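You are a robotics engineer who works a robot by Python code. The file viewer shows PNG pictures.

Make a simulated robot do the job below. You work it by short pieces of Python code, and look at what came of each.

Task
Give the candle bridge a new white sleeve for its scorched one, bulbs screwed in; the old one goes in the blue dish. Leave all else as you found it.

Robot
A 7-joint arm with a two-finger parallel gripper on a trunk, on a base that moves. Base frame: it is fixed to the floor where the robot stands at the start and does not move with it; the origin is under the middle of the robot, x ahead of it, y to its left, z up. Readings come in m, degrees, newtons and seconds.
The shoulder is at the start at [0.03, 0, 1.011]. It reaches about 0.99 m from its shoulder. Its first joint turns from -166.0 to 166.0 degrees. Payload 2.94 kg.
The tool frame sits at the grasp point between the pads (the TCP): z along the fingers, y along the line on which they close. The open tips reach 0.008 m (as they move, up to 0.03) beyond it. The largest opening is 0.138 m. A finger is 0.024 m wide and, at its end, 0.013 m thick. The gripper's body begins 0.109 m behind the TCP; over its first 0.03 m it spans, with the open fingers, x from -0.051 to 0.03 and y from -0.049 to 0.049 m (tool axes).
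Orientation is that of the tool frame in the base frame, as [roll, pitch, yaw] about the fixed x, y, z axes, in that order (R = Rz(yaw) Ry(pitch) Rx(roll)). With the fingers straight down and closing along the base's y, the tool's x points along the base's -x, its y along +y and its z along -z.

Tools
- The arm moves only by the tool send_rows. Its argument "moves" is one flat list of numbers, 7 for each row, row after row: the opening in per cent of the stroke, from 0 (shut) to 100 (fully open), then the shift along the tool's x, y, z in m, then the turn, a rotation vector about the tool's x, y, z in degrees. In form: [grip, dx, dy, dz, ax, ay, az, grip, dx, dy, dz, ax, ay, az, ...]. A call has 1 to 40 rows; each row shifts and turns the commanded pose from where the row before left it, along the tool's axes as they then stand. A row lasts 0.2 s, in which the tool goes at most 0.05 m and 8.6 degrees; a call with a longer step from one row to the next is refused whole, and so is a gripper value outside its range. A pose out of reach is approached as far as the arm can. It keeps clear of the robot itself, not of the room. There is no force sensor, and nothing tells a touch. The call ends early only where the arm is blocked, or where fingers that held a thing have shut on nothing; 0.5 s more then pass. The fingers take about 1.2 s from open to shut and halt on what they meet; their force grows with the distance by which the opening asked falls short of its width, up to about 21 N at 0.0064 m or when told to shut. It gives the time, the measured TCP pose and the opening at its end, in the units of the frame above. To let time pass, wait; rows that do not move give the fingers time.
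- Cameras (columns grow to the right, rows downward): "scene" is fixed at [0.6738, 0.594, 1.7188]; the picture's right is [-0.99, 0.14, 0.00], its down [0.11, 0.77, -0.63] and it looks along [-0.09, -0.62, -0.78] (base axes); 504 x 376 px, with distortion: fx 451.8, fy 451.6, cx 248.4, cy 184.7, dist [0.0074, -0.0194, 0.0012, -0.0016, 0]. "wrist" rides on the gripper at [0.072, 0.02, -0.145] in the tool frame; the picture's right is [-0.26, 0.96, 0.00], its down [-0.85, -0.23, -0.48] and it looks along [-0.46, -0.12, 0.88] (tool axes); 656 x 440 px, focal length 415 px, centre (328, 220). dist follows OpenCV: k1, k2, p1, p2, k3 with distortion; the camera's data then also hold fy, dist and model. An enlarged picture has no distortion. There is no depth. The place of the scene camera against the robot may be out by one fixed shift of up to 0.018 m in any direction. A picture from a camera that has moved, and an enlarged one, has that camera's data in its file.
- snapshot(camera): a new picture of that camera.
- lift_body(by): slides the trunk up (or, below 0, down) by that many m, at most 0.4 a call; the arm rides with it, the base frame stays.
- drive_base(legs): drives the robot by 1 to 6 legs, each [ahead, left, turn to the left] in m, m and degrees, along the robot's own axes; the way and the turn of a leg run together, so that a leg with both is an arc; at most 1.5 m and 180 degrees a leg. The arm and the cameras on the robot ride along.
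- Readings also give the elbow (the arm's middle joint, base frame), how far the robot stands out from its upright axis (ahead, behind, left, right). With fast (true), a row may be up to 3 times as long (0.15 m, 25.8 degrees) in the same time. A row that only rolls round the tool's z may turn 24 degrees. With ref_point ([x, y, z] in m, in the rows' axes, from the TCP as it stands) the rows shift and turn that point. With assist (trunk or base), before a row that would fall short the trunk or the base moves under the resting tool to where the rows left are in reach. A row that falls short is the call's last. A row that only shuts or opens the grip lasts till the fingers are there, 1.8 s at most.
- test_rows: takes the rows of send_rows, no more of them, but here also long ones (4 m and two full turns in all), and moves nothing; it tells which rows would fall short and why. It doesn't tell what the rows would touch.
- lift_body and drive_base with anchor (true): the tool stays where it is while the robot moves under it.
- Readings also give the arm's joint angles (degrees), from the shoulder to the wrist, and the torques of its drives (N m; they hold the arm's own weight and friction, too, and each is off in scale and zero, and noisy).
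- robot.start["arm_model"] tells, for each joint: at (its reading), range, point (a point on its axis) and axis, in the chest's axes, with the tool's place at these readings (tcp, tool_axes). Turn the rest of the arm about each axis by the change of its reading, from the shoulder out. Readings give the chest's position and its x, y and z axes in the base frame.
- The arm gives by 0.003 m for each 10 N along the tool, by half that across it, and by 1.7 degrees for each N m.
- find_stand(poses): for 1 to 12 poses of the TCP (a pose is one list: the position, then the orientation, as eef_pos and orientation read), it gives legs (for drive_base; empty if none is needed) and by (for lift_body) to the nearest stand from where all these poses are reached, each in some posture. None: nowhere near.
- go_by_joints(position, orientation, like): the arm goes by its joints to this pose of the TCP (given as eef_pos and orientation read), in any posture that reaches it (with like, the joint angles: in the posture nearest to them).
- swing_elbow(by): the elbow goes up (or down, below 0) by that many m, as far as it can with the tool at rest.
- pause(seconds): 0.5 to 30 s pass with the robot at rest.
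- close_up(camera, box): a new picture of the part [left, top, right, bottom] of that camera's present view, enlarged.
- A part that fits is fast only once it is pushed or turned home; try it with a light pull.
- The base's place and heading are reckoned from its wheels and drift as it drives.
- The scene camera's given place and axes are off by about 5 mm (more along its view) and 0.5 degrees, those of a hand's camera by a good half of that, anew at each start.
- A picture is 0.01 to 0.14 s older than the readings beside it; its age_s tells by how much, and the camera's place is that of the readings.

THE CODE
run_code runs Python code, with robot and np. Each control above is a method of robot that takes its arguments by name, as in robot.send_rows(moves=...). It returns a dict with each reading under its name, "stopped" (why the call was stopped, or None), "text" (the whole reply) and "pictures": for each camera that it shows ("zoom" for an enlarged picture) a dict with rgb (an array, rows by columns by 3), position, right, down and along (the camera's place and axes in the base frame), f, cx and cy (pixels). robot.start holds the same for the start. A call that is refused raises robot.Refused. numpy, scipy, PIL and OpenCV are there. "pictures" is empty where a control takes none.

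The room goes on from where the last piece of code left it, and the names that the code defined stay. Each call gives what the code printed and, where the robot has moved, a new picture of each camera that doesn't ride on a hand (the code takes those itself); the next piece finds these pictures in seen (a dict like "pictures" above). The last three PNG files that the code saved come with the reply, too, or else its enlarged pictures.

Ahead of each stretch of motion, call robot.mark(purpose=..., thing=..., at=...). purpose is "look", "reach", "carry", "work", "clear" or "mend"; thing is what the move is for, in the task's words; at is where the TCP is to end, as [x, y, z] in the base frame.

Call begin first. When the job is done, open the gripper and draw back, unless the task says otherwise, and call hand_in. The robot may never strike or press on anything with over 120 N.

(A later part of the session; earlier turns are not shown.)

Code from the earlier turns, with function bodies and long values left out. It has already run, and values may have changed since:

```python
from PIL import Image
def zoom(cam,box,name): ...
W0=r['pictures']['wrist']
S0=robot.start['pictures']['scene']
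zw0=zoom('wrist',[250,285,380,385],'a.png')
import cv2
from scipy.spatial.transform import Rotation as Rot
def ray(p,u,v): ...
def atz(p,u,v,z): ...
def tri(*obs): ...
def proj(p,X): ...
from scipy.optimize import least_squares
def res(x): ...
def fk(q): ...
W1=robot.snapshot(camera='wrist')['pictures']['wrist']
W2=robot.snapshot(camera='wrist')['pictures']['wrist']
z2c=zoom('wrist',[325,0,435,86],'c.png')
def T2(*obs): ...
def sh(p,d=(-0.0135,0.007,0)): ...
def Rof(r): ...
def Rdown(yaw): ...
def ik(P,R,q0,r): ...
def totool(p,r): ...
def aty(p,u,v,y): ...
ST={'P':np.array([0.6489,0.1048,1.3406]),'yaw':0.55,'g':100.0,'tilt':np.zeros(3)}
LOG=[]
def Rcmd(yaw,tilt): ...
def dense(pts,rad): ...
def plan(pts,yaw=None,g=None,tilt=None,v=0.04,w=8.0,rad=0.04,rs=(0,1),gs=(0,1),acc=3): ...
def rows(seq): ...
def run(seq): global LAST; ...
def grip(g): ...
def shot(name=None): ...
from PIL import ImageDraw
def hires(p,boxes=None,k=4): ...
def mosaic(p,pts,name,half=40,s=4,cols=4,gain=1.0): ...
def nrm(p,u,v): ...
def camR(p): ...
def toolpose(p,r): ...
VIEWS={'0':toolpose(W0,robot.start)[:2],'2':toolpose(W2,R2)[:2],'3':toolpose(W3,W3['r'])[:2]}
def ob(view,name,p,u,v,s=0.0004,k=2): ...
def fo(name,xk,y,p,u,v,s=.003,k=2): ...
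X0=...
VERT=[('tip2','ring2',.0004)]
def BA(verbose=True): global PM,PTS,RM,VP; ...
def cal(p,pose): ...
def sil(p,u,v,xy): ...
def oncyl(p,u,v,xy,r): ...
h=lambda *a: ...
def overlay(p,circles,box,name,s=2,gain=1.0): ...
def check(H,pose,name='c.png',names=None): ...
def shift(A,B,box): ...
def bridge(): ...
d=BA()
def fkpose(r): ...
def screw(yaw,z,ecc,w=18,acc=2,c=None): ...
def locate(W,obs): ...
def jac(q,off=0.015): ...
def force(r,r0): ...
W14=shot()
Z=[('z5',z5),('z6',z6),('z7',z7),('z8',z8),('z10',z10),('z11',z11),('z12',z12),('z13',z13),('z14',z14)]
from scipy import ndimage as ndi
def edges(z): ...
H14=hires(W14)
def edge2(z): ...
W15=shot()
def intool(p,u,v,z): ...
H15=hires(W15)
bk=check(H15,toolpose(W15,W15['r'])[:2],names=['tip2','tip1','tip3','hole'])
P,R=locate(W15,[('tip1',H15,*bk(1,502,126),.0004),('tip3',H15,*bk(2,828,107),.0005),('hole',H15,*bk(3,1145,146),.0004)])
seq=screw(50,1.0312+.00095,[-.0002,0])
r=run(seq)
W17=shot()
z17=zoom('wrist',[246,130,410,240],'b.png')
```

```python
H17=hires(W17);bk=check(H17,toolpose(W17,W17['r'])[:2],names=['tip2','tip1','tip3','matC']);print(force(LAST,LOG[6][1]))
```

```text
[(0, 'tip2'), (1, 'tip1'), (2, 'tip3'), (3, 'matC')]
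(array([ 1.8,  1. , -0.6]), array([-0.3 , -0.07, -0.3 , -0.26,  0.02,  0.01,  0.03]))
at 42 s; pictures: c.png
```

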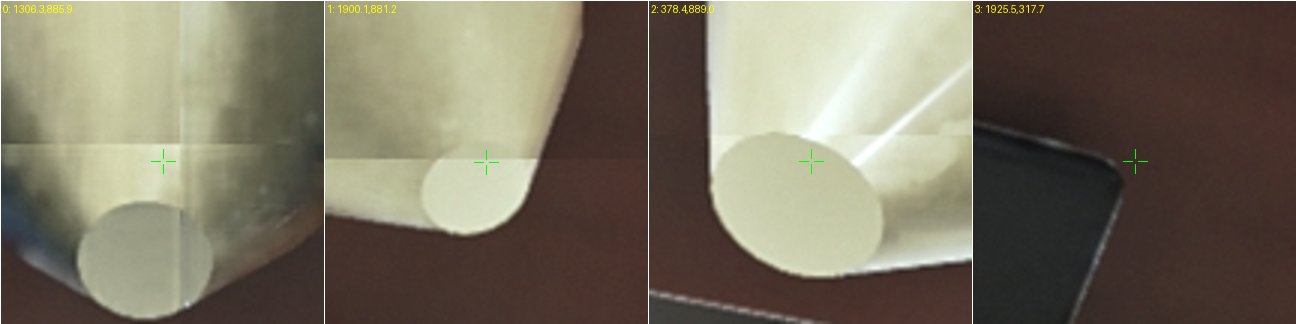

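```python
P,R=locate(W17,[('tip1',H17,*bk(1,476,188),.0005),('tip3',H17,*bk(2,797,204),.0005),('matC',H17,*bk(3,1123,178),.002)])
print('tip',P+R@intool(z17,633/2,797/2,-.0169))
SP=S0['position']+d['S'][:3];SR=Rot.from_rotvec(d['S'][3:]).as_matrix()@camR(S0)
def scal(p):
    q=dict(p);q['position']=SP;q['right'],q['down'],q['along']=SR.T;return q
Sc=scal(S0);W0c=cal(W0,VP['0']);W2c=cal(W2,VP['2']);W1c=cal(W1,(VP['0'][0]+[0,0,.1997],VP['0'][1]))
obs=[(Sc,153,360),(Sc,170,305),(Sc,210,265),(Sc,280,243),(Sc,340,258),(Sc,390,303),(Sc,412,365),(W0c,414,393),(W0c,440,349),(W0c,490,308),(W0c,540,288),(W0c,580,282),(W2c,1036/2,10/2),(W2c,1075/2,122/2),(W2c,1180/2,218/2),(W2c,1290/2,262/2),(W1c,370,305),(W1c,410,216),(W1c,480,176)]
s=least_squares(res,[.6,.35,1.1,.15]);GL=s.x;print(GL,s.fun)
print('vase',tri((W2c,1155/2,600/2),(Sc,44,292)))
zg=zoom('scene',[0,40,168,200],'a.png');zgc=scal(zg)
I=Image.open('a.png');dd=ImageDraw.Draw(I)
def boxdraw(lo,hi,col):
    import itertools
    C=list(itertools.product(*zip(lo,hi)))
    for a in C:
        for b in C:
            if sum(x!=y for x,y in zip(a,b))==1: dd.line([tuple(2*proj(zgc,P+R@np.array(k))) for k in (a,b)],fill=col)
boxdraw([-.051,-.049,-.139],[.03,.049,-.109],'yellow');boxdraw([-.085,-.02,-.195],[-.051,.02,-.15],'red');boxdraw([.055,0,-.175],[.095,.04,-.14],'lime');I.save('a.png')
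```

```text
locate [0.9237 0.0155 1.0343] d [-0.0005  0.     -0.0008  0.0002  0.0001 -0.0002] res [-0.2  0.1  0.1 -0.1  0.5 -0.1]
tip [0.9237 0.0154 1.0512]
[0.6026 0.4244 1.1374 0.1552] [-0.0008  0.0024 -0.0001  0.0001  0.0007  0.0012 -0.0018 -0.0003  0.0008
  0.0009  0.0011  0.0006 -0.0008  0.001  -0.0005 -0.0011 -0.0008 -0.0021
 -0.0004]
vase (array([0.8882, 0.294 , 1.1724]), [0.0, 0.0])
at 42 s; pictures: a.png
```

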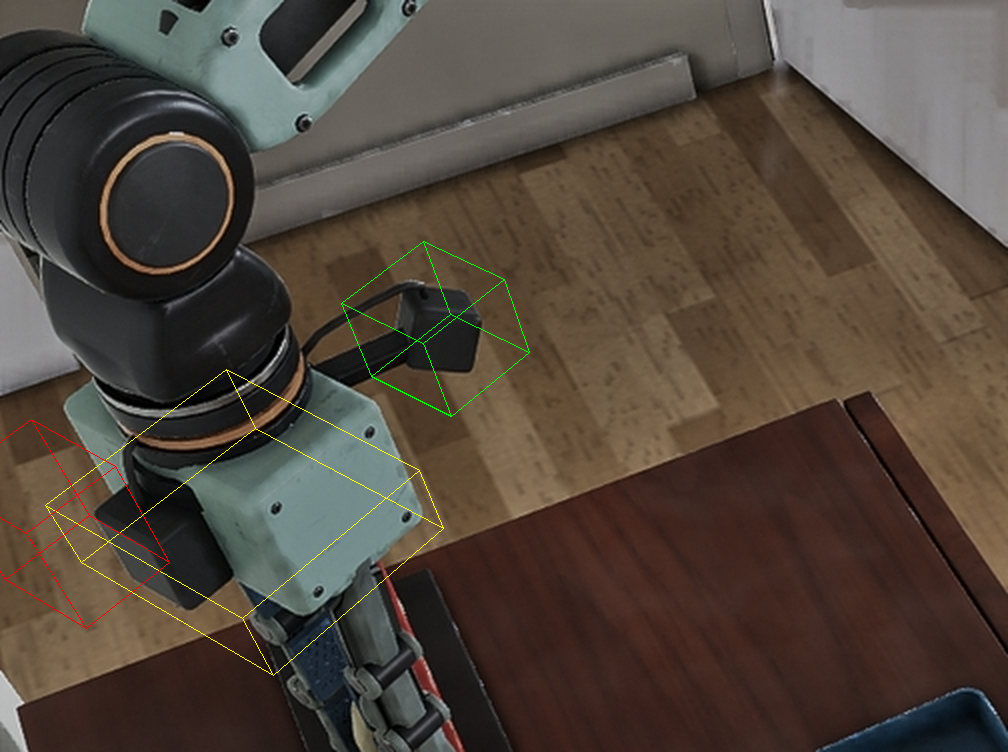

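```python
robot.mark(purpose='carry',thing='bulb (to the hole in the wooden stand)',at=[0.6646,0.1548,0.905])
r=run(plan([[.9248,.0158,1.038],[.9248,.0158,1.075]],v=.012,acc=3,rad=.002))
W18=shot();print(toolpose(W18,r)[2:],fkpose(r))
z18=zoom('wrist',[246,120,410,230],'b.png');zs18=zoom('scene',[30,150,114,213],'a.png');bridge()
H18=hires(W18);bk=check(H18,toolpose(W18,r)[:2],names=['tip1','tip3','tip4','matC'])
```

```text
7 rows; cmd [0.9248 0.0158 1.075 ] 50.0 | got [0.9263, 0.0152, 1.0758] [179.9, 0.1, -130.3] open 0.023 stop None 
  q [10.7, 55.5, 58.3, 70.4, -45.8, 77.2, -4.6] tau [-0.13, -20.77, 4.91, -5.39, 0.04, 0.05, 0.02] chest [0.3251, -0.1882, 1.2129]
(array([0.9258, 0.0155, 1.0759]), array([ 179.9803,    0.1817, -130.3608])) [0.9249 0.0158 1.0768]
bulb1 (array([-0.0506,  0.2499], dtype=float32), 0.978); ring1 (array([-0.2254, -0.0878], dtype=float32), 0.939); corner (array([-0.3321,  0.2772], dtype=float32), 0.91); vase (array([0.0599, 0.0633], dtype=float32), 1.0); dish (array([-0.693 ,  0.3595], dtype=float32), 0.896); (px, 0.65 mm each)
[(0, 'tip1'), (1, 'tip3'), (2, 'tip4'), (3, 'matC')]
at 44 s; pictures: scene, b.png, a.png, c.png
```

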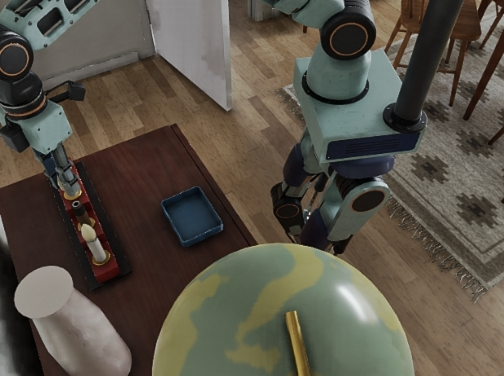

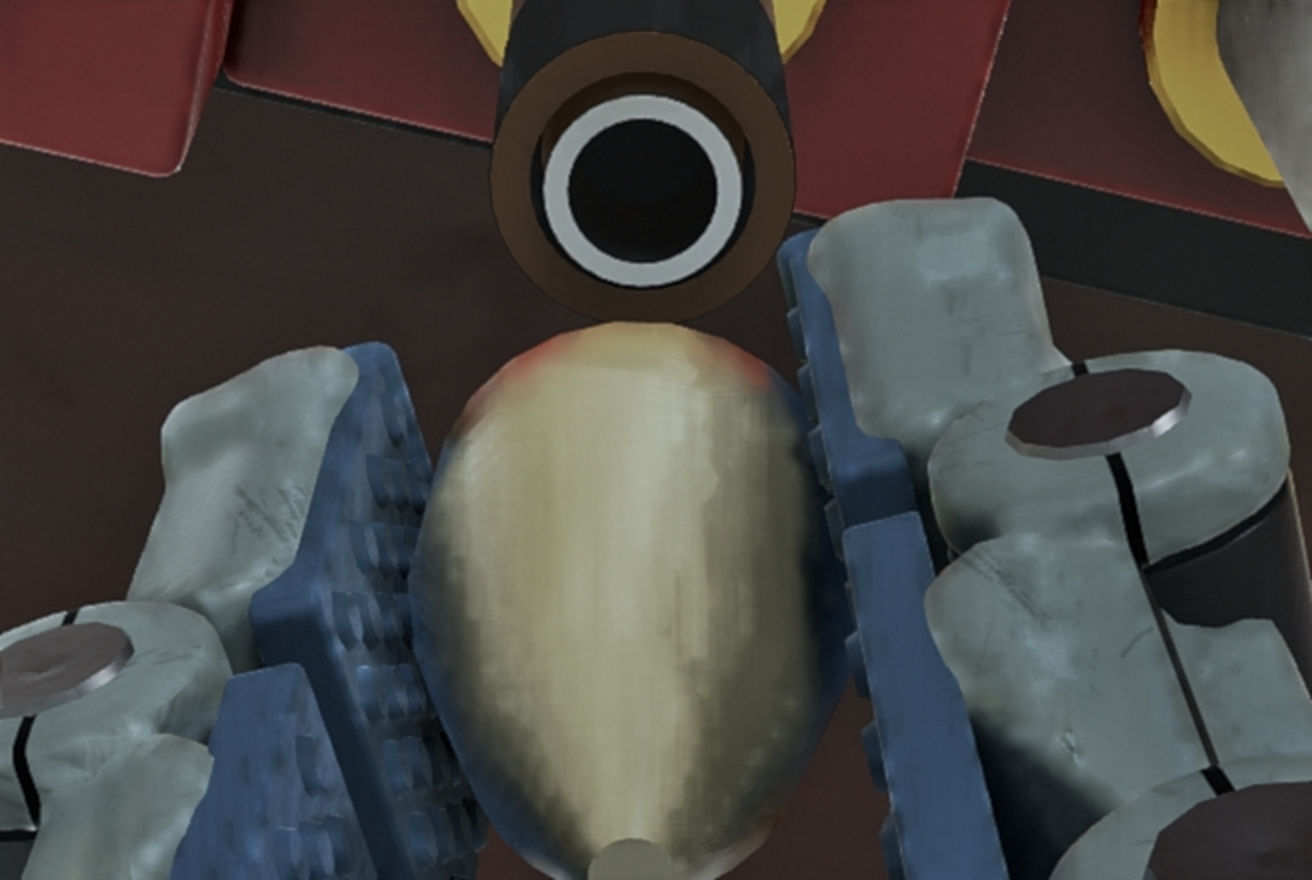

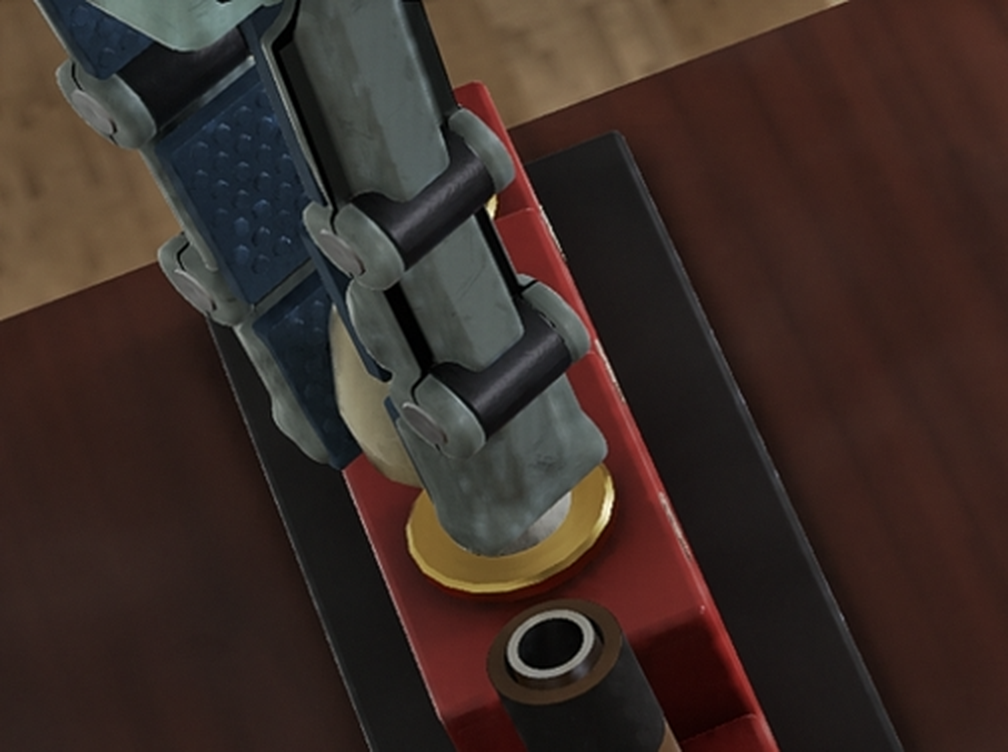

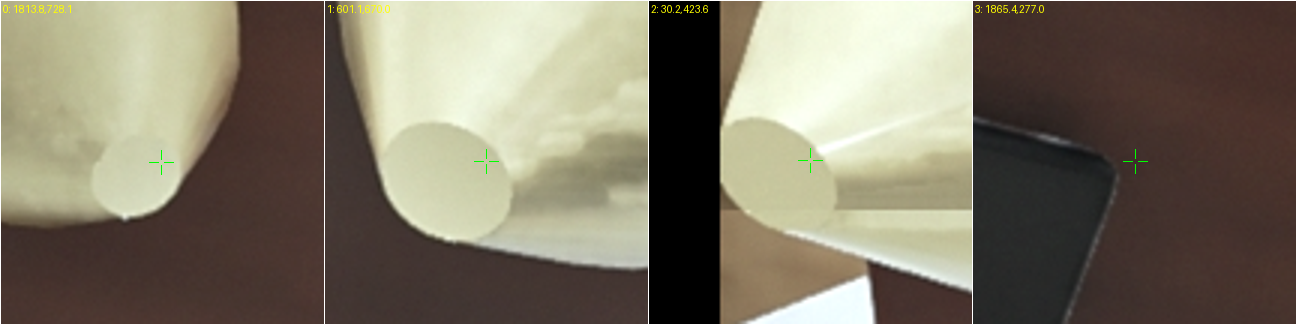

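```python
def addview(n,W):
    P0,R0=toolpose(W,W['r'])[:2];VIEWS[n]=((2*P0+fkpose(W['r']))/3,R0)
addview('18',W18)
for n,i,x,y,s in [('tip1',0,136,175,.0004),('tip3',1,447,181,.0005),('tip4',2,777,175,.0008),('matC',3,1116,172,.002)]: ob('18',n,H18,*bk(i,x,y),s,1)
X0['sock']=[.925,.0165,.996];VERT.append(('tip2','sock',.0001));ob('18','sock',z18,642.5,190.5);ob('S','sock',zs18,550,644,.0006)
for vn,H,W,names,ps in [('17',H17,W17,['tip2','tip1','tip3','matC'],[('tip1',1,476,188),('tip3',2,797,204)]),('15',H15,W15,['tip2','tip1','tip3','hole'],[('tip1',1,502,126),('tip3',2,828,107),('hole',3,1145,146)]),('14',H14,W14,['tip2','tip1','tip3','hole','matA','sl'],[('tip1',1,493,162),('tip3',2,805,166),('hole',3,1141,153)])]:
    b=check(H,toolpose(W,W['r'])[:2],name='/tmp/x.jpg',names=names);addview(vn,W)
    for n,i,x,y in ps: ob(vn,n,H,*b(i,x,y),.0005,1)
d=BA()
print('bulb tip in tool',intool(z17,633/2,797/2,-.0169))
p=cal(z18,VP['18']);print([np.linalg.norm(atz(p,u/2,v/2,PTS['sock'][2])-PTS['sock']) for u,v in [(543,190),(742,190),(568,190),(717,190)]])
seq=plan([[.9248,.0158,1.092],[.86,.02,1.092],[.6640,.1545,1.0],[.6640,.1545,.945]],yaw=90,rad=[.01,.03,.06],rs=(.2,.85),v=.035)
print(len(seq),robot.test_rows(moves=rows(seq))['text'],LAST['elbow'])
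```

```text
[(0, 'tip2'), (1, 'tip1'), (2, 'tip3'), (3, 'matC')]
[(0, 'tip2'), (1, 'tip1'), (2, 'tip3'), (3, 'hole')]
[(0, 'tip2'), (1, 'tip1'), (2, 'tip3'), (3, 'hole'), (4, 'matA')]
  res 6 tip4 [-1.9651  1.4428]
  res t - -0.069 [-1.8091 -1.2049]
  res t - 0.069 [ 1.1978 -2.1419]
  res r + -0.069 [ 3.0115 -1.2486]
  res r2 + -0.069 [2.2885 0.2108]
  res r2 + 0.069 [-1.7621  2.0144]
  res r2 - -0.069 [0.7932 2.2429]
cost 50.48212656586262 137 mount [-0.0012 -0.0002 -0.0002 -0.0015 -0.0025 -0.0066] [0.0003 0.0002 0.003  0.0008 0.0011 0.0012] 
S [-0.0096 -0.0087 -0.0078  0.0011 -0.0026 -0.0056] odo [-0.0024 -0.0023 -0.0004] w [0.0116 0.0008] {'r': -0.0259, 'r2': -0.0658, 't': 0.0078, 't2': -0.0325, 't30': 0.0285} {'p1': array([ 0.0124,  0.0829, -0.0279]), 'p2': array([ 0.012 ,  0.035 , -0.0052]), 'p3': array([ 0.0123,  0.0359, -0.0466])}
0 [-0.     -0.     -0.      0.0001  0.     -0.    ] [0.3254 0.2884 1.1416]
2 [ 0.0004 -0.0001  0.0002 -0.0001 -0.0005  0.0001] [0.6496 0.1052 1.3408]
3 [ 0.0002  0.0002  0.0002  0.0002 -0.      0.    ] [0.9332 0.0124 1.0872]
4 [ 0.0001 -0.0001  0.0003  0.0002 -0.0001 -0.    ] [0.9254 0.0161 1.0282]
7 [-0.0001 -0.0007  0.0002  0.      0.0001  0.0002] [0.9263 0.0172 1.029 ]
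6 [-0.0002  0.0006 -0.0002 -0.0003 -0.0001 -0.0005] [0.9247 0.0151 1.0288]
5 [ 0.0005 -0.0005  0.0001 -0.0006 -0.0003  0.0004] [0.9239 0.0154 1.028 ]
18 [-0.0004  0.0004 -0.0004  0.0001  0.0001  0.    ] [0.9253 0.0159 1.0758]
17 [-0.0002 -0.0001 -0.0005  0.     -0.     -0.0001] [0.924  0.0153 1.0346]
15 [-0.0003  0.0002  0.0001  0.0001 -0.0002 -0.0008] [0.9253 0.0165 1.0311]
14 [-0.0001 -0.      0.      0.0002  0.0008  0.0008] [0.9245 0.0157 1.0338]
tip2 [0.9252 0.0164 1.0441] [0.0002 0.0002 0.003 ]
tip1 [0.8997 0.0811 1.0142] [0.0002 0.0002 0.003 ]
tip3 [ 0.9506 -0.0483  1.0739] [0.0002 0.0003 0.003 ]
tip4 [ 0.9762 -0.1132  1.0439] [0.0003 0.0004 0.003 ]
tip5 [ 1.0038 -0.1798  1.0115] [0.0008 0.001  0.0032]
ring2 [0.9257 0.0164 0.922 ] [0.0004 0.0003 0.0032]
sl [0.6397 0.2046 0.9266] [0.0005 0.0005 0.0031]
hole [0.6648 0.1547 0.8709] [0.0004 0.0004 0.0031]
matA [0.9262 0.1333 0.8575] [0.0005 0.0006 0.0035]
matB [ 0.9745 -0.23    0.8581] [0.0024 0.003  0.0053]
matC [0.8444 0.1012 0.857 ] [0.0005 0.0006 0.0033]
matD [ 1.057  -0.1987  0.8556] [0.0011 0.0029 0.005 ]
d0 [ 0.6895 -0.0897  0.8753] [0.0016 0.002  0.004 ]
d1 [0.6443 0.0233 0.8747] [0.001  0.0009 0.0033]
d2 [0.7302 0.0577 0.8755] [0.0009 0.0008 0.0033]
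d3 [ 0.7756 -0.0551  0.8749] [0.0018 0.0019 0.0039]
tip2b [0.9252 0.0164 1.045 ] [0.0002 0.0002 0.003 ]
sock [0.9252 0.0164 0.9957] [0.0002 0.0002 0.0031]
bulb tip in tool [ 0.0001  0.0001 -0.0169]
[np.float64(0.006982650702165603), np.float64(0.00698375960568421), np.float64(0.005228553569523058), np.float64(0.005228930398434501)]
14 every row is in reach [0.6623, -0.2145, 1.4005]
at 44 s; pictures: scene
```

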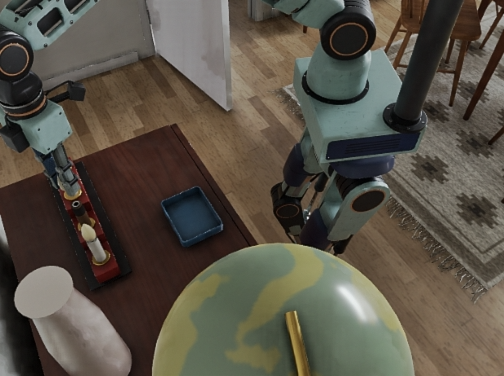

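```python
robot.mark(purpose='carry',thing='bulb (to the hole in the wooden stand)',at=[0.6648,0.1547,0.903])
seq=plan([[.88,.035,1.08],[.6642,.1543,1.01],[.6642,.1543,.939]],yaw=90,rad=[.02,.06],rs=(.1,.8),v=.035)
r=run(seq)
W19=shot('a.png');print(toolpose(W19,r)[2:],fkpose(r))
z19=zoom('wrist',[246,130,410,240],'b.png')
p=cal(z19,toolpose(W19,r)[:2]);print(2*proj(p,PTS['hole']))
H19=hires(W19);bk=check(H19,toolpose(W19,r)[:2])
```

```text
14 rows; cmd [0.6642 0.1543 0.939 ] 90.0 | got [0.6649, 0.1555, 0.9402] [179.7, 0.2, -90.2] open 0.023 stop None 
  q [-2.8, 55.1, 59.9, 110.2, -60.6, 54.1, 4.3] tau [-0.36, -16.49, 5.7, -3.32, 0.13, 0.13, -0.01] chest [0.3251, -0.1882, 1.2099]
(array([0.6642, 0.1559, 0.9391]), array([179.7716,   0.2109, -90.1646])) [0.6644 0.1556 0.9391]
[625.2072 148.5004]
[(0, 'sl'), (1, 'hole')]
at 47 s; pictures: scene, a.png, b.png, c.png
```

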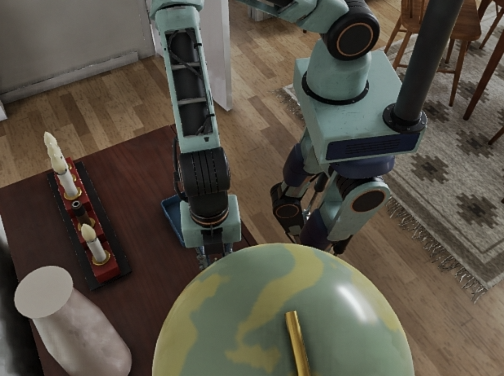

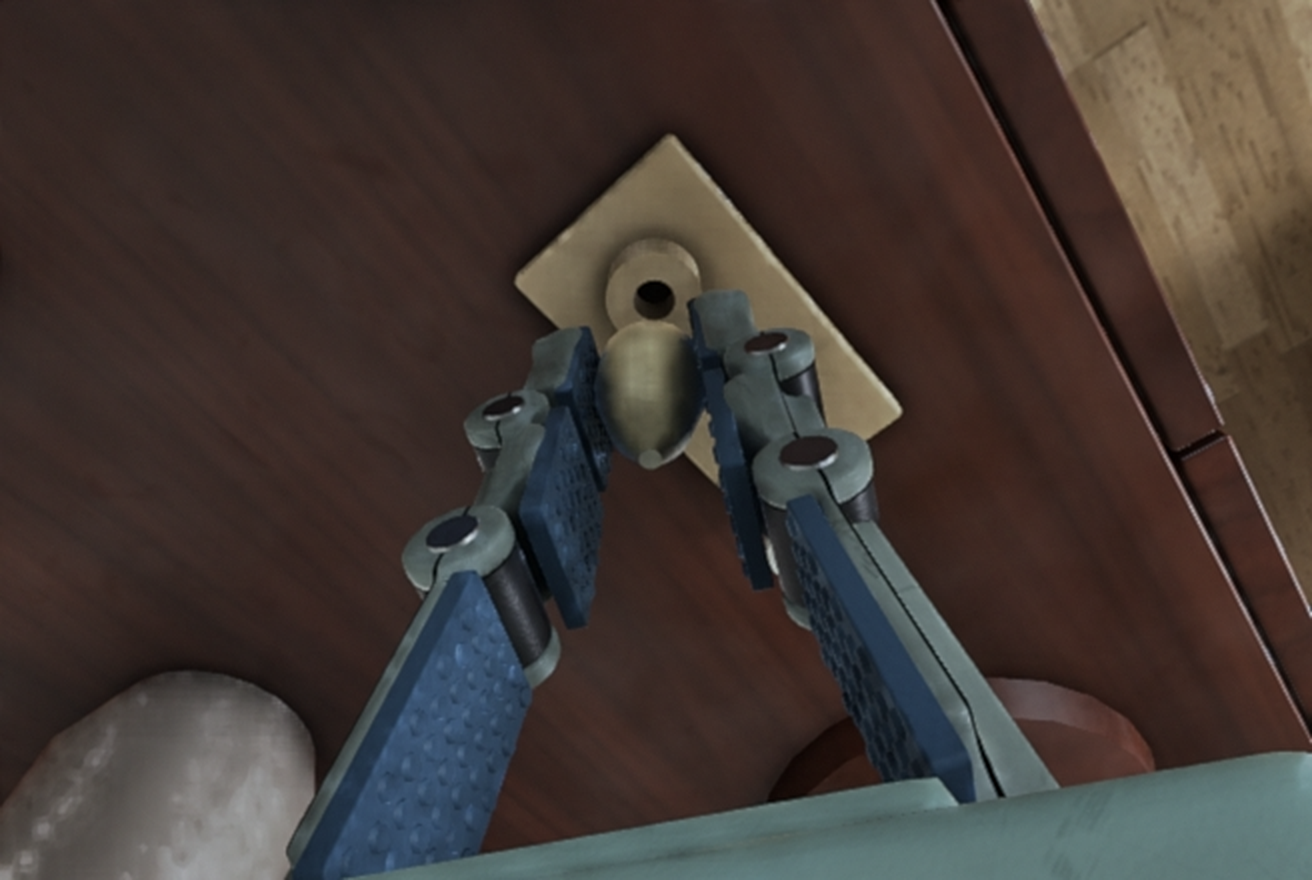

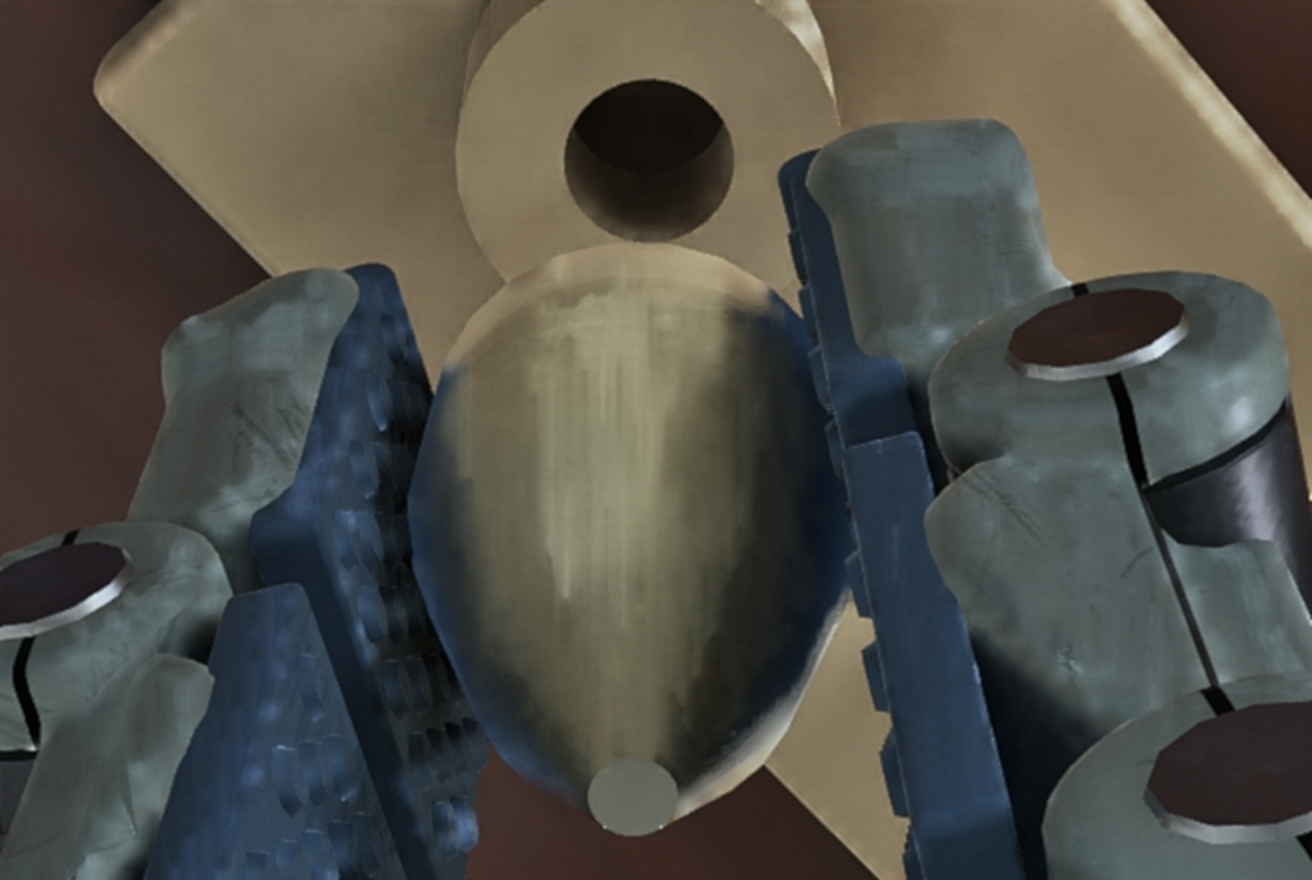

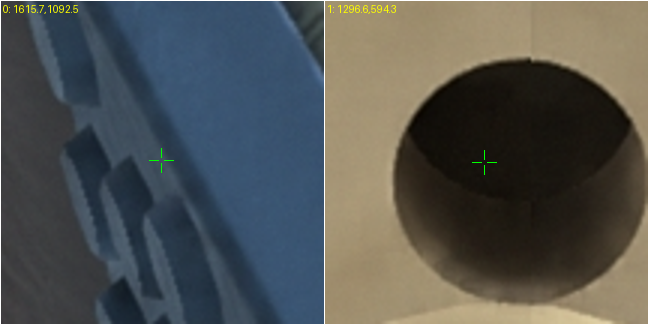

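```python
P,R=toolpose(W19,W19['r'])[:2]
ht=intool(z19,649.5/2,160.5/2,P[2]-PTS['hole'][2]);print(ht,R@(ht-[0.0001,0.0001,.040]),P+R@ht)
print([intool(z19,u/2,v/2,ht[2])-ht for u,v in[(457,160),(565,160),(734,160)]])
for u,v in [(670,135),(516,282),(901,410)]: print(P+R@intool(W19,u/2,v/2,P[2]-.857))
print([atz(cal(z2c,VP['2']),u/2,v/2,.857) for u,v in [(198,526),(463,858),(1087,316)]],atz(cal(zw0,VP['0']),757/2,152/2,.857))
# parallax check on the socket seen before
print(VP['18'][1].T@(PTS['sock']-VP['18'][0]))
```

```text
[0.     0.0008 0.0687] [-0.0009  0.0002 -0.0287] [0.6634 0.1559 0.8709]
[array([ 0.0034, -0.0125,  0.    ]), array([ 0.0015, -0.0055,  0.    ]), array([-0.0014,  0.0055,  0.    ])]
[0.649  0.1184 0.8569]
[0.701  0.1453 0.8568]
[0.6007 0.2142 0.8575]
[array([0.6501, 0.118 , 0.857 ]), array([0.7025, 0.1442, 0.857 ]), array([0.6541, 0.2408, 0.857 ])] [0.6    0.2153 0.857 ]
[-0.0001  0.0003  0.08  ]
at 47 s; pictures: none, as the robot has not moved
```

```python
def track(Href,pref,H,pose,X,half=40,srch=45):
    a=cal(Href,pref);b=cal(H,pose);X=np.array(X);uv=proj(b,X);u0,v0=np.round(uv).astype(int)
    if not(half+srch<u0<2624-half-srch and half+srch<v0<1760-half-srch): return None
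    C=X+np.array([[.01,.01,0],[-.01,.01,0],[-.01,-.01,0],[.01,-.01,0]])
    Hm=cv2.getPerspectiveTransform((proj(a,C)-.5).astype(np.float32),(proj(b,C)-.5-[u0-half,v0-half]).astype(np.float32))
    def g(I):
        I=ndi.gaussian_filter(np.sqrt(I.astype(np.float32)),(1.3,1.3,0));gy,gx=np.gradient(I,axis=(0,1));return np.sqrt((gx**2+gy**2).sum(2))
    T=g(cv2.warpPerspective(Href['rgb'],Hm,(2*half,2*half),flags=cv2.INTER_CUBIC));S=g(H['rgb'][v0-half-srch:v0+half+srch,u0-half-srch:u0+half+srch])
    M=cv2.matchTemplate(S,T,cv2.TM_CCOEFF_NORMED);j,i=np.unravel_index(M[1:-1,1:-1].argmax(),(M.shape[0]-2,M.shape[1]-2));i+=1;j+=1
    di=.5*(M[j,i-1]-M[j,i+1])/(M[j,i-1]-2*M[j,i]+M[j,i+1]);dj=.5*(M[j-1,i]-M[j+1,i])/(M[j-1,i]-2*M[j,i]+M[j+1,i])
    return uv+[i+di-srch,j+dj-srch],float(M[j,i])
def autoloc(W,H,refs):
    pose=toolpose(W,W['r'])[:2];obs=[];sc=[]
    for Href,pref,X in refs:
        t=track(Href,pref,H,pose,X);sc.append(None if t is None else round(t[1],2))
        if t and t[1]>.7: obs.append((np.array(X),H,*t[0],.0005))
    print('scores',sc);return locate(W,obs)
P19=toolpose(W19,W19['r'])[:2];HOLE=P19[0]+P19[1]@ht
REFS=[(H19,P19,P19[0]+P19[1]@intool(W19,u/2,v/2,P19[0][2]-.857)) for u,v in [(670,135),(516,282),(901,410)]]
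robot.mark(purpose='carry',thing='bulb (into the hole in the wooden stand)',at=[HOLE[0],HOLE[1],0.902])
xy=ST['P'][:2]+[-.0008,.0002]
r=run(plan([np.r_[xy,.930],np.r_[xy,.919]],v=.008,acc=2,rad=.003))
W20=shot();H20=hires(W20);P,R=autoloc(W20,H20,REFS);print('off',HOLE-(P+R@[.0001,.0001,.04]))
z20=zoom('wrist',[246,130,410,240],'b.png')
```

```text
5 rows; cmd [0.6634 0.1545 0.919 ] 90.0 | got [0.6637, 0.1557, 0.9202] [-179.7, 0.0, -90.1] open 0.023 stop None 
  q [-4.4, 56.3, 57.5, 110.5, -62.9, 52.1, 6.1] tau [-0.39, -15.98, 5.41, -3.54, 0.04, 0.05, 0.02] chest [0.3251, -0.1881, 1.2099]
scores [0.97, 0.99, 0.98]
locate [0.6636 0.1562 0.9212] d [-0.0005  0.0004  0.001   0.0003  0.0004 -0.0003] res [-0.2 -0.  -0.1 -0.4  0.5  0.8]
off [-0.0002 -0.0002 -0.0103]
at 48 s; pictures: scene, b.png
```

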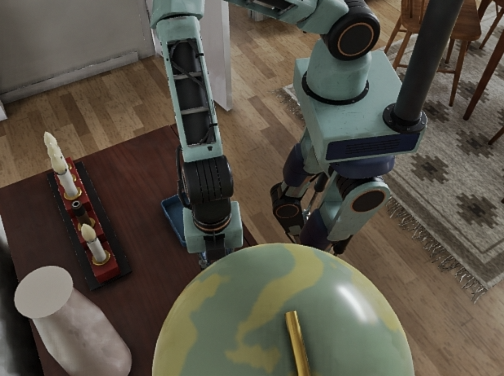

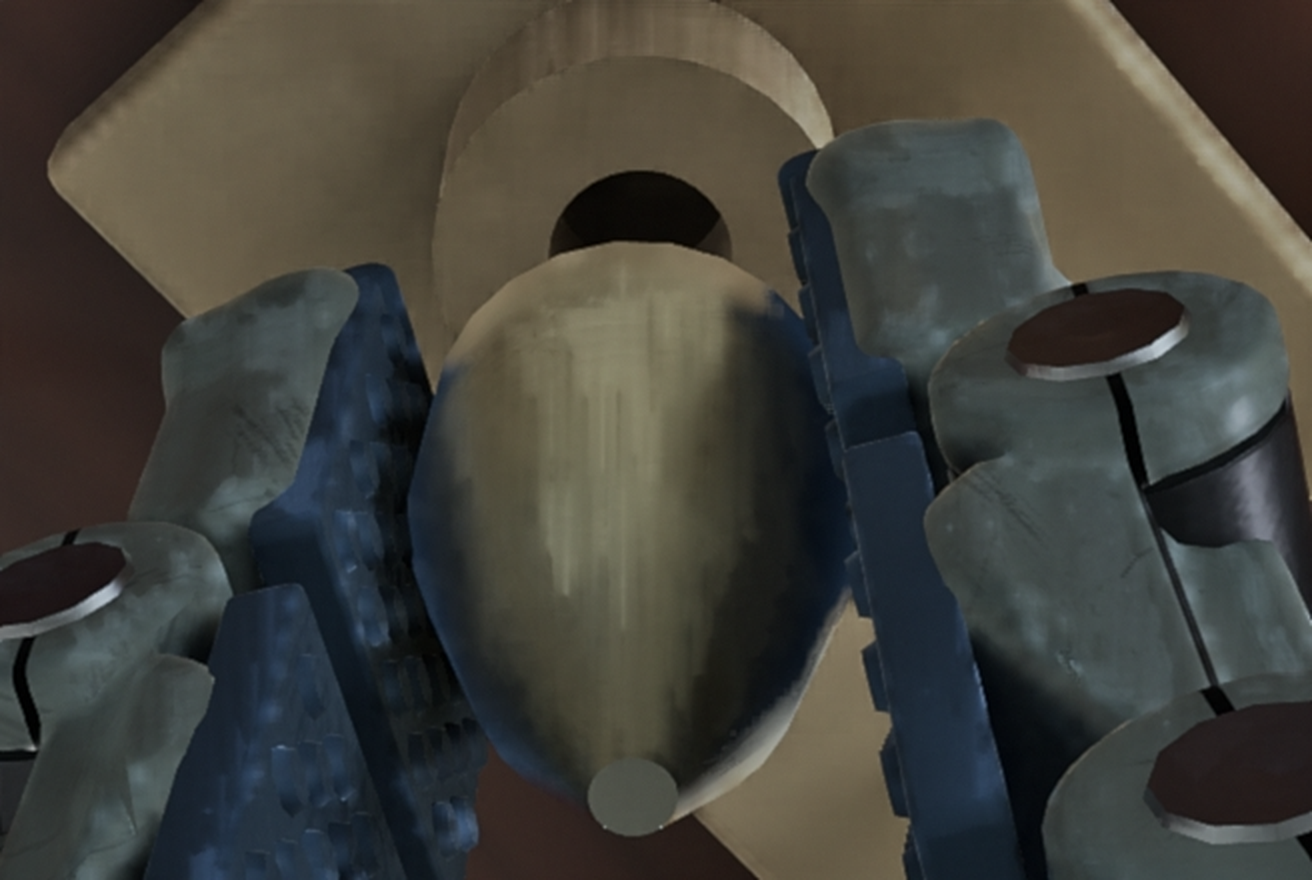

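```python
r0=LAST
for z in (.909,.9045,.9012):
    r=run(plan([np.r_[xy+[-.0001,-.0001],z]],v=.004,acc=1));F=force(r,r0)[0];print(F)
    if F[2]>4:break
W21=shot();H21=hires(W21);P,R=autoloc(W21,H21,REFS);print('off',HOLE-(P+R@[.0001,.0001,.04]))
z21=zoom('wrist',[246,130,410,240],'b.png')
```

```text
4 rows; cmd [0.6633 0.1544 0.909 ] 90.0 | got [0.6635, 0.1563, 0.9103] [-179.7, 0.1, -90.3] open 0.023 stop None 
  q [-5.3, 57.2, 56.2, 110.3, -63.9, 51.2, 6.8] tau [-0.26, -16.69, 5.33, -2.86, -0.04, -0.04, 0.07] chest [0.3251, -0.1882, 1.2099]
[-0.1 -0.2  0.3]
3 rows; cmd [0.6633 0.1544 0.9045] 90.0 | got [0.6649, 0.1566, 0.9051] [-179.7, 0.1, -90.3] open 0.023 stop None 
  q [-5.1, 58.3, 56.4, 110.2, -65.4, 51.3, 7.6] tau [-0.46, -16.89, 5.39, -2.9, 0.01, 0.02, 0.07] chest [0.326, -0.1875, 1.2114]
[ 0.1  0.  -0.4]
2 rows; cmd [0.6633 0.1544 0.9012] 90.0 | got [0.6632, 0.1575, 0.9036] [-179.7, 0.1, -90.3] open 0.023 stop None 
  q [-5.3, 58.6, 56.1, 110.1, -65.6, 51.2, 7.7] tau [-0.63, -16.81, 5.27, -2.66, 0.01, -0.07, 0.05] chest [0.3261, -0.1875, 1.2114]
[ 0.2 -0.2  0.4]
scores [0.94, 0.97, 0.98]
locate [0.6637 0.1565 0.9032] d [-0.0003 -0.0007  0.0006  0.0001  0.0003  0.0004] res [-0.5  0.3 -0.2 -0.5  0.8  0.1]
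off [-0.0004 -0.0005  0.0077]
at 52 s; pictures: scene, b.png
```

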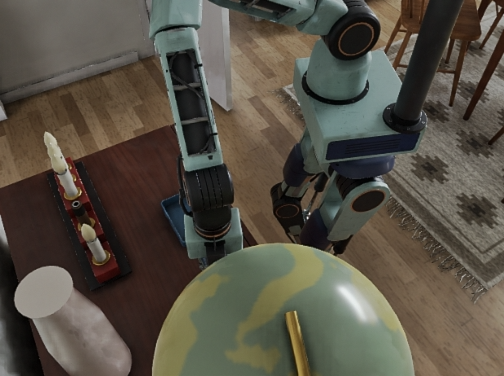

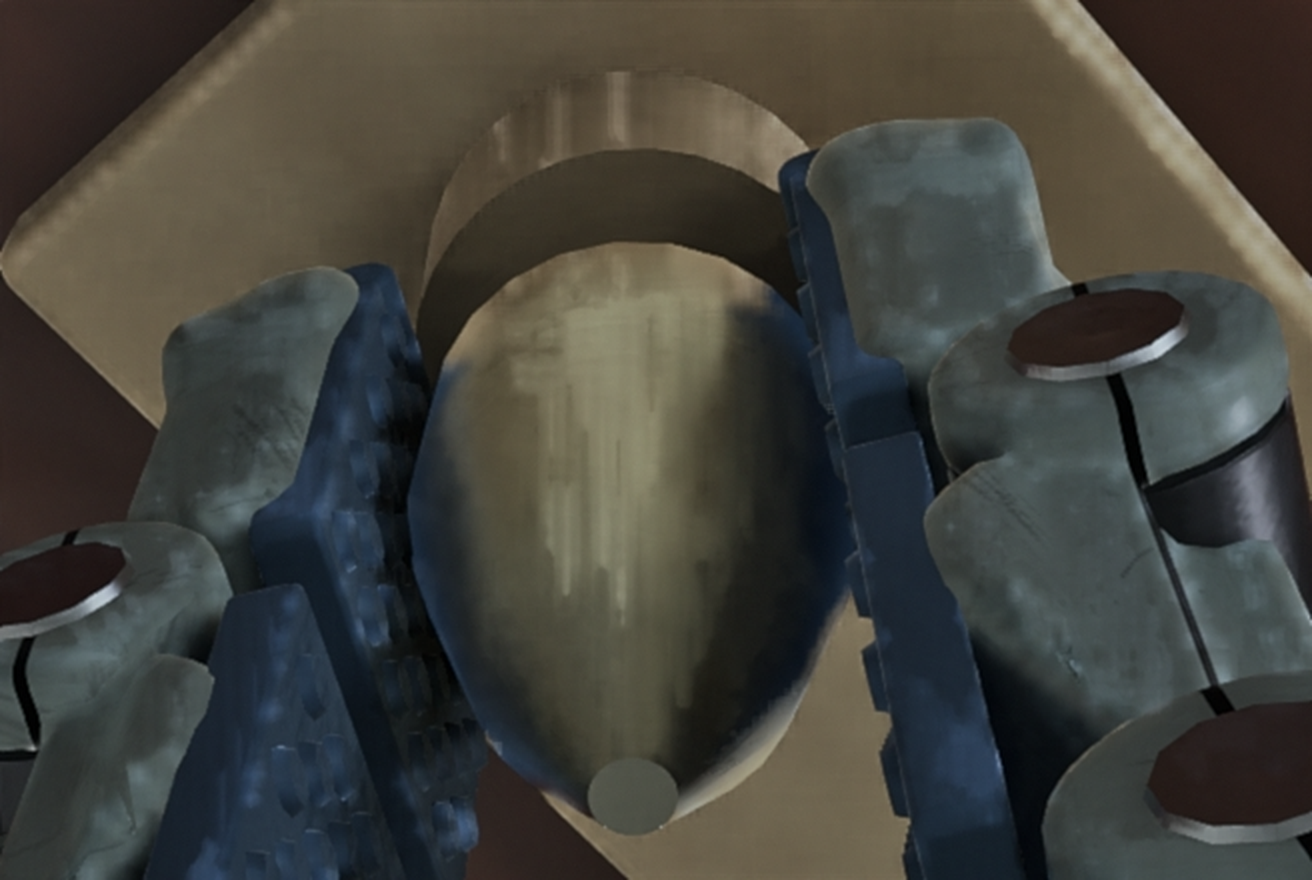

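```python
r=run([dict(ST,P=ST['P']+[-.0003,-.0003,-.0017])]);print(force(r,r0)[0])
W22=shot();H22=hires(W22);P22=autoloc(W22,H22,REFS);P,R=P22;print('off',HOLE-(P+R@[.0001,.0001,.04]))
z22=zoom('wrist',[246,130,410,240],'a.png')
robot.mark(purpose='clear',thing='bulb (left standing in the wooden stand)',at=[HOLE[0],HOLE[1],0.97])
r=grip(26);BULBCMD=dict(ST)
W23=shot();z23=zoom('wrist',[246,130,410,240],'b.png')
```

```text
1 rows; cmd [0.663  0.1541 0.8995] 90.0 | got [0.6632, 0.1575, 0.9036] [-179.7, 0.2, -90.1] open 0.0232 stop None 
  q [-5.3, 58.6, 56.0, 110.1, -65.6, 51.1, 7.7] tau [-1.18, -13.4, 3.7, -2.48, -0.05, -0.31, 0.05] chest [0.3257, -0.188, 1.2115]
[-0.1 -1.3  8.5]
scores [0.93, 0.98, 0.97]
locate [0.6637 0.1565 0.9031] d [-0.0003 -0.0005  0.0005  0.0001  0.0003 -0.0002] res [-0.2  0.  -0.1 -0.5  0.4  0.4]
off [-0.0004 -0.0006  0.0078]
1 rows; cmd [0.663  0.1541 0.8995] 90.0 | got [0.6649, 0.1566, 0.8999] [-179.8, 0.2, -90.1] open 0.0361 stop None 
  q [-5.5, 58.8, 55.8, 110.1, -65.9, 50.8, 7.9] tau [-0.1, -17.02, 5.39, -2.7, 0.01, 0.02, 0.02] chest [0.3262, -0.1874, 1.2113]
at 53 s; pictures: scene, a.png, b.png
```

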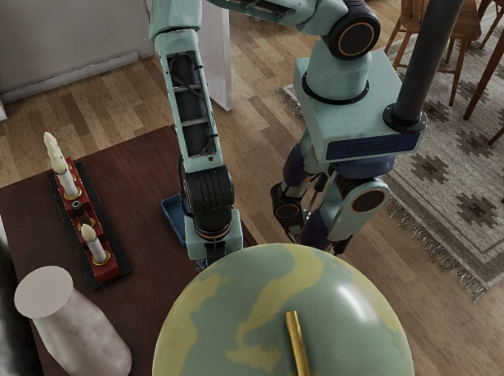

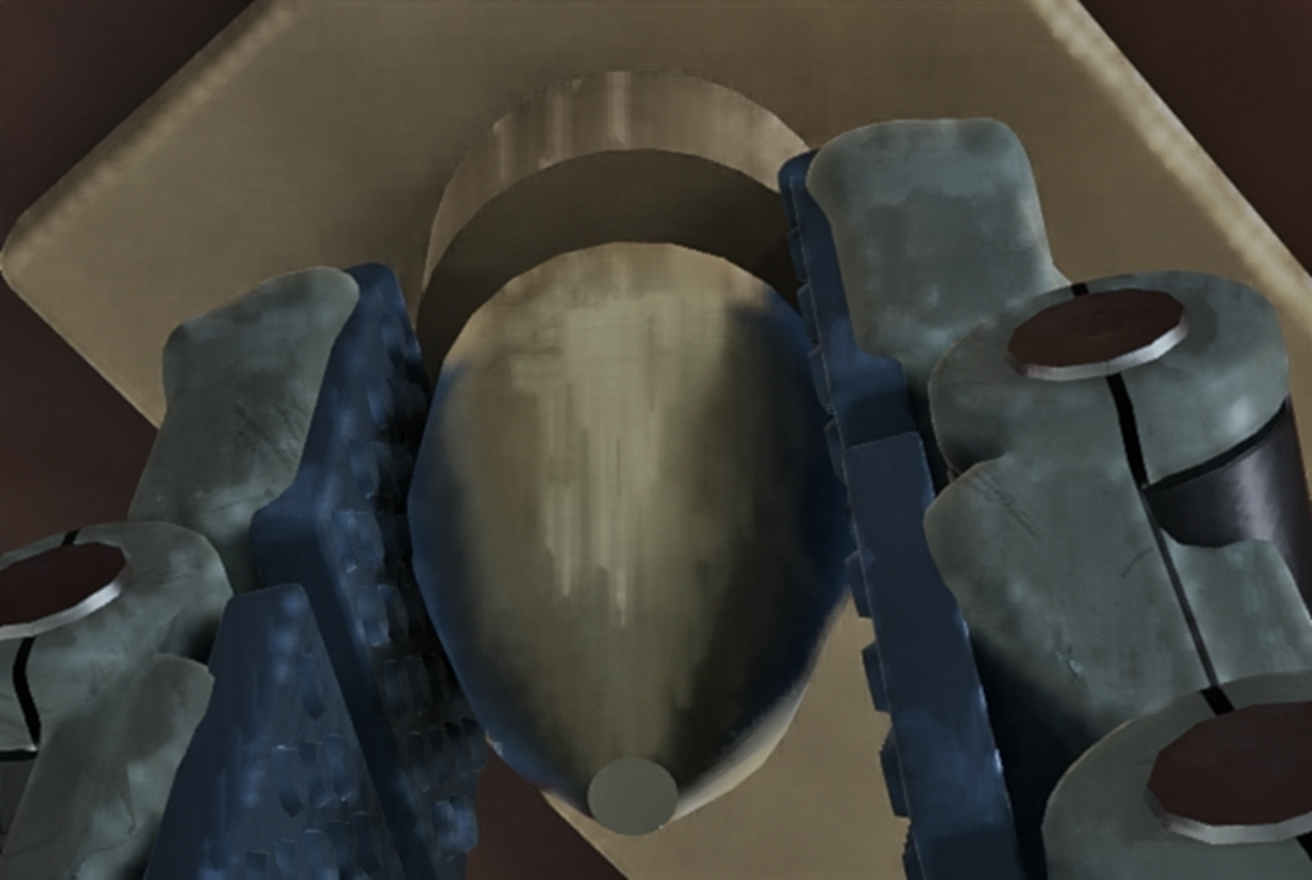

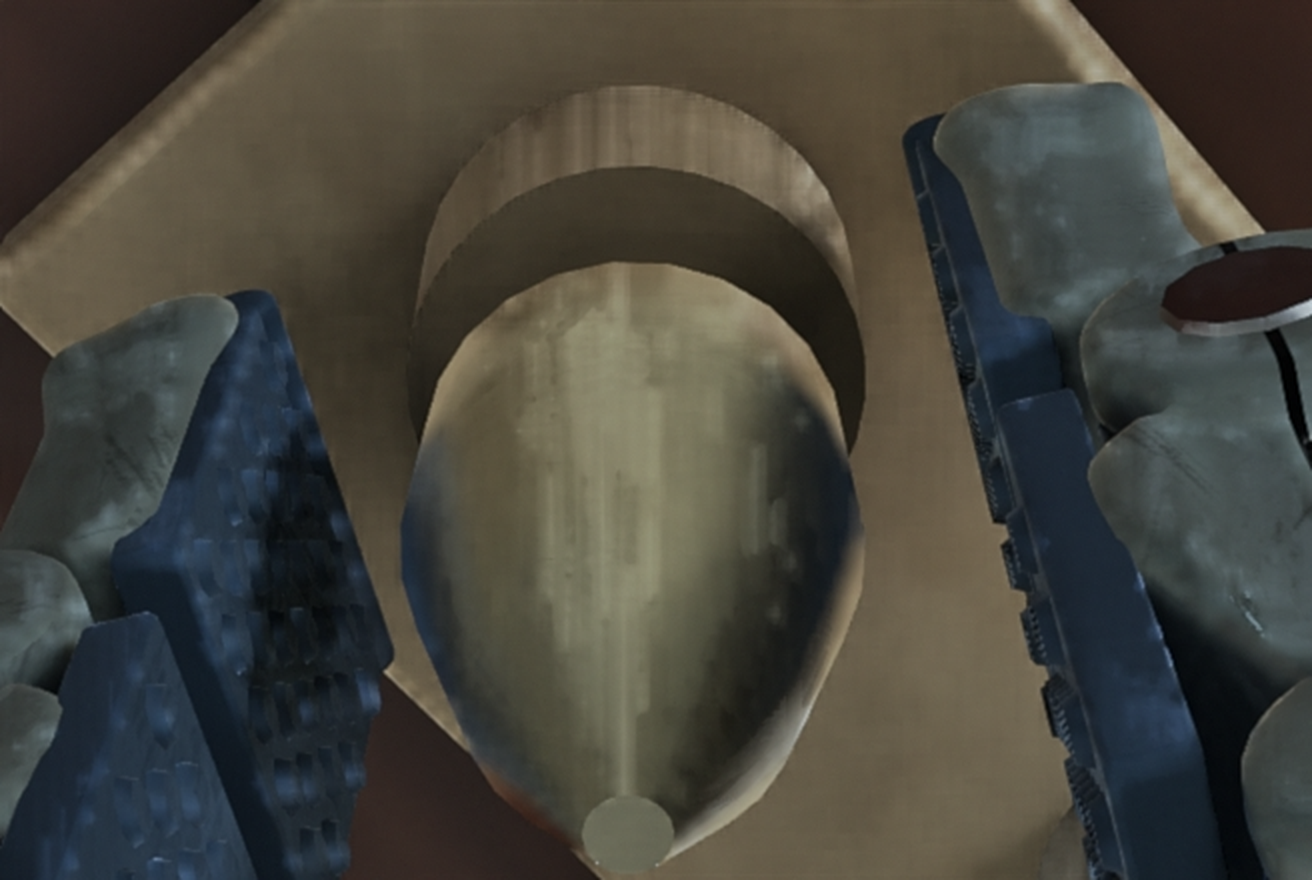

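```python
H23=hires(W23);P23=autoloc(W23,H23,REFS);print('bulb tip',P23[0]+P23[1]@intool(z23,628/2,835/2,P23[0][2]-.9200))
robot.mark(purpose='reach',thing='scorched sleeve',at=[0.9252,0.0164,0.996])
seq=plan([np.r_[ST['P'][:2],1.0],[.87,.04,1.07],[.9248,.0161,1.07],[.9248,.0161,.995]],rad=[.03,.05,.03],v=.035)
print(len(seq),robot.test_rows(moves=rows(seq))['text']);print(np.array([s['P'] for s in seq]))
```

```text
scores [0.93, 0.94, 0.76]
locate [0.6637 0.1566 0.9   ] d [-0.0011 -0.001  -0.      0.      0.0004 -0.    ] res [-0.2  0.3 -0.  -0.8  0.5  0.1]
bulb tip [0.6638 0.1565 0.92  ]
17 every row is in reach
[[0.663  0.1541 0.905 ]
 [0.663  0.1541 0.9215]
 [0.663  0.1541 0.949 ]
 [0.6642 0.1535 0.9819]
 [0.6823 0.1435 1.0061]
 [0.7099 0.1283 1.0159]
 [0.7376 0.113  1.0252]
 [0.7653 0.0977 1.0346]
 [0.793  0.0824 1.044 ]
 [0.8208 0.0671 1.0533]
 [0.8487 0.052  1.0622]
 [0.8776 0.0372 1.0684]
 [0.9075 0.0237 1.0687]
 [0.9246 0.0162 1.0445]
 [0.9248 0.0161 1.017 ]
 [0.9248 0.0161 1.0005]
 [0.9248 0.0161 0.995 ]]
at 53 s; pictures: scene, 318_zoom.png, 319_zoom.png, 320_zoom.png
```

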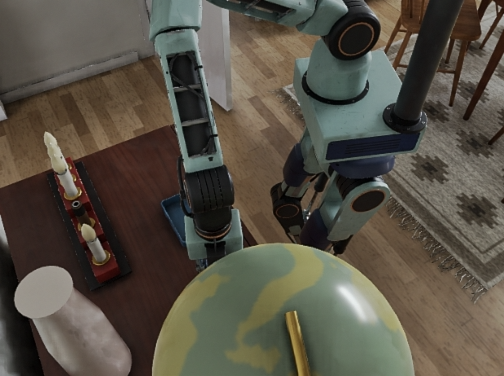

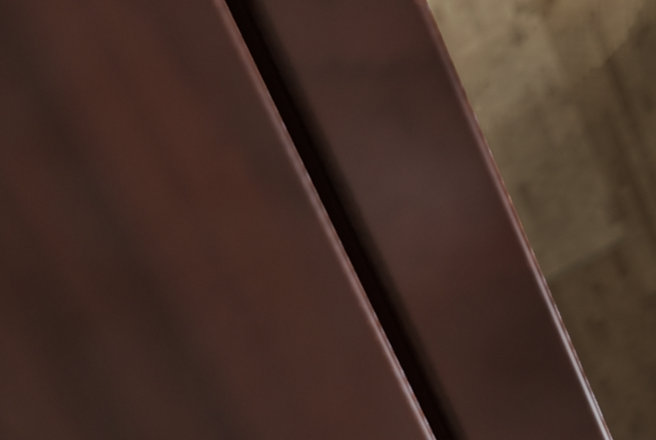

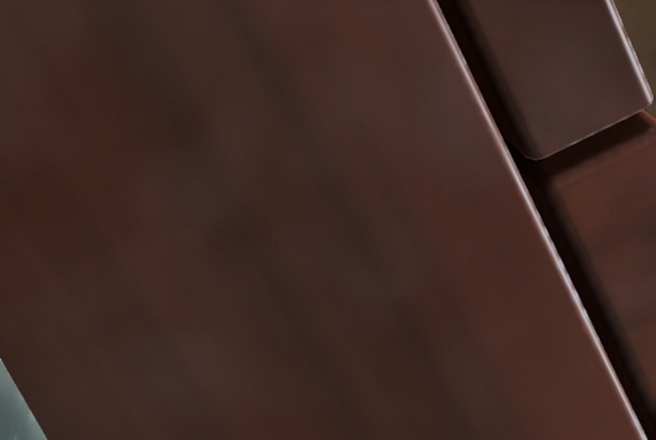

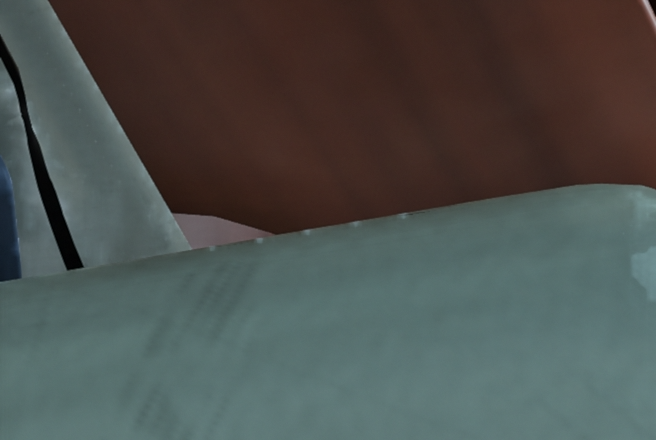

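```python
seq=plan([np.r_[ST['P'][:2],1.0],[.87,.04,1.075],[.9248,.0161,1.075],[.9248,.0161,.995]],rad=[.03,.05,.025],v=.035,acc=4)
r=run(seq)
W24=shot('a.png');print(toolpose(W24,r)[2:],fkpose(r))
z24=zoom('wrist',[246,130,410,240],'b.png')
H24=hires(W24);bk=check(H24,toolpose(W24,r)[:2],names=['sock','tip1','tip3','tip4','tip5','matB','matC','matD'])
```

```text
18 rows; cmd [0.9248 0.0161 0.995 ] 90.0 | got [0.9265, 0.017, 0.9964] [-179.9, 0.0, -90.1] open 0.0361 stop None 
  q [12.5, 64.4, 61.8, 73.7, -56.1, 73.2, -39.7] tau [-0.82, -20.58, 5.8, -4.73, 0.03, 0.12, -0.04] chest [0.3255, -0.1887, 1.2102]
(array([0.9277, 0.0177, 0.9969]), array([-179.8921,    0.0273,  -90.0332])) [0.9269 0.0157 0.9968]
[(0, 'sock'), (1, 'tip1'), (2, 'tip3'), (3, 'matC')]
at 57 s; pictures: scene, a.png, b.png, c.png
```

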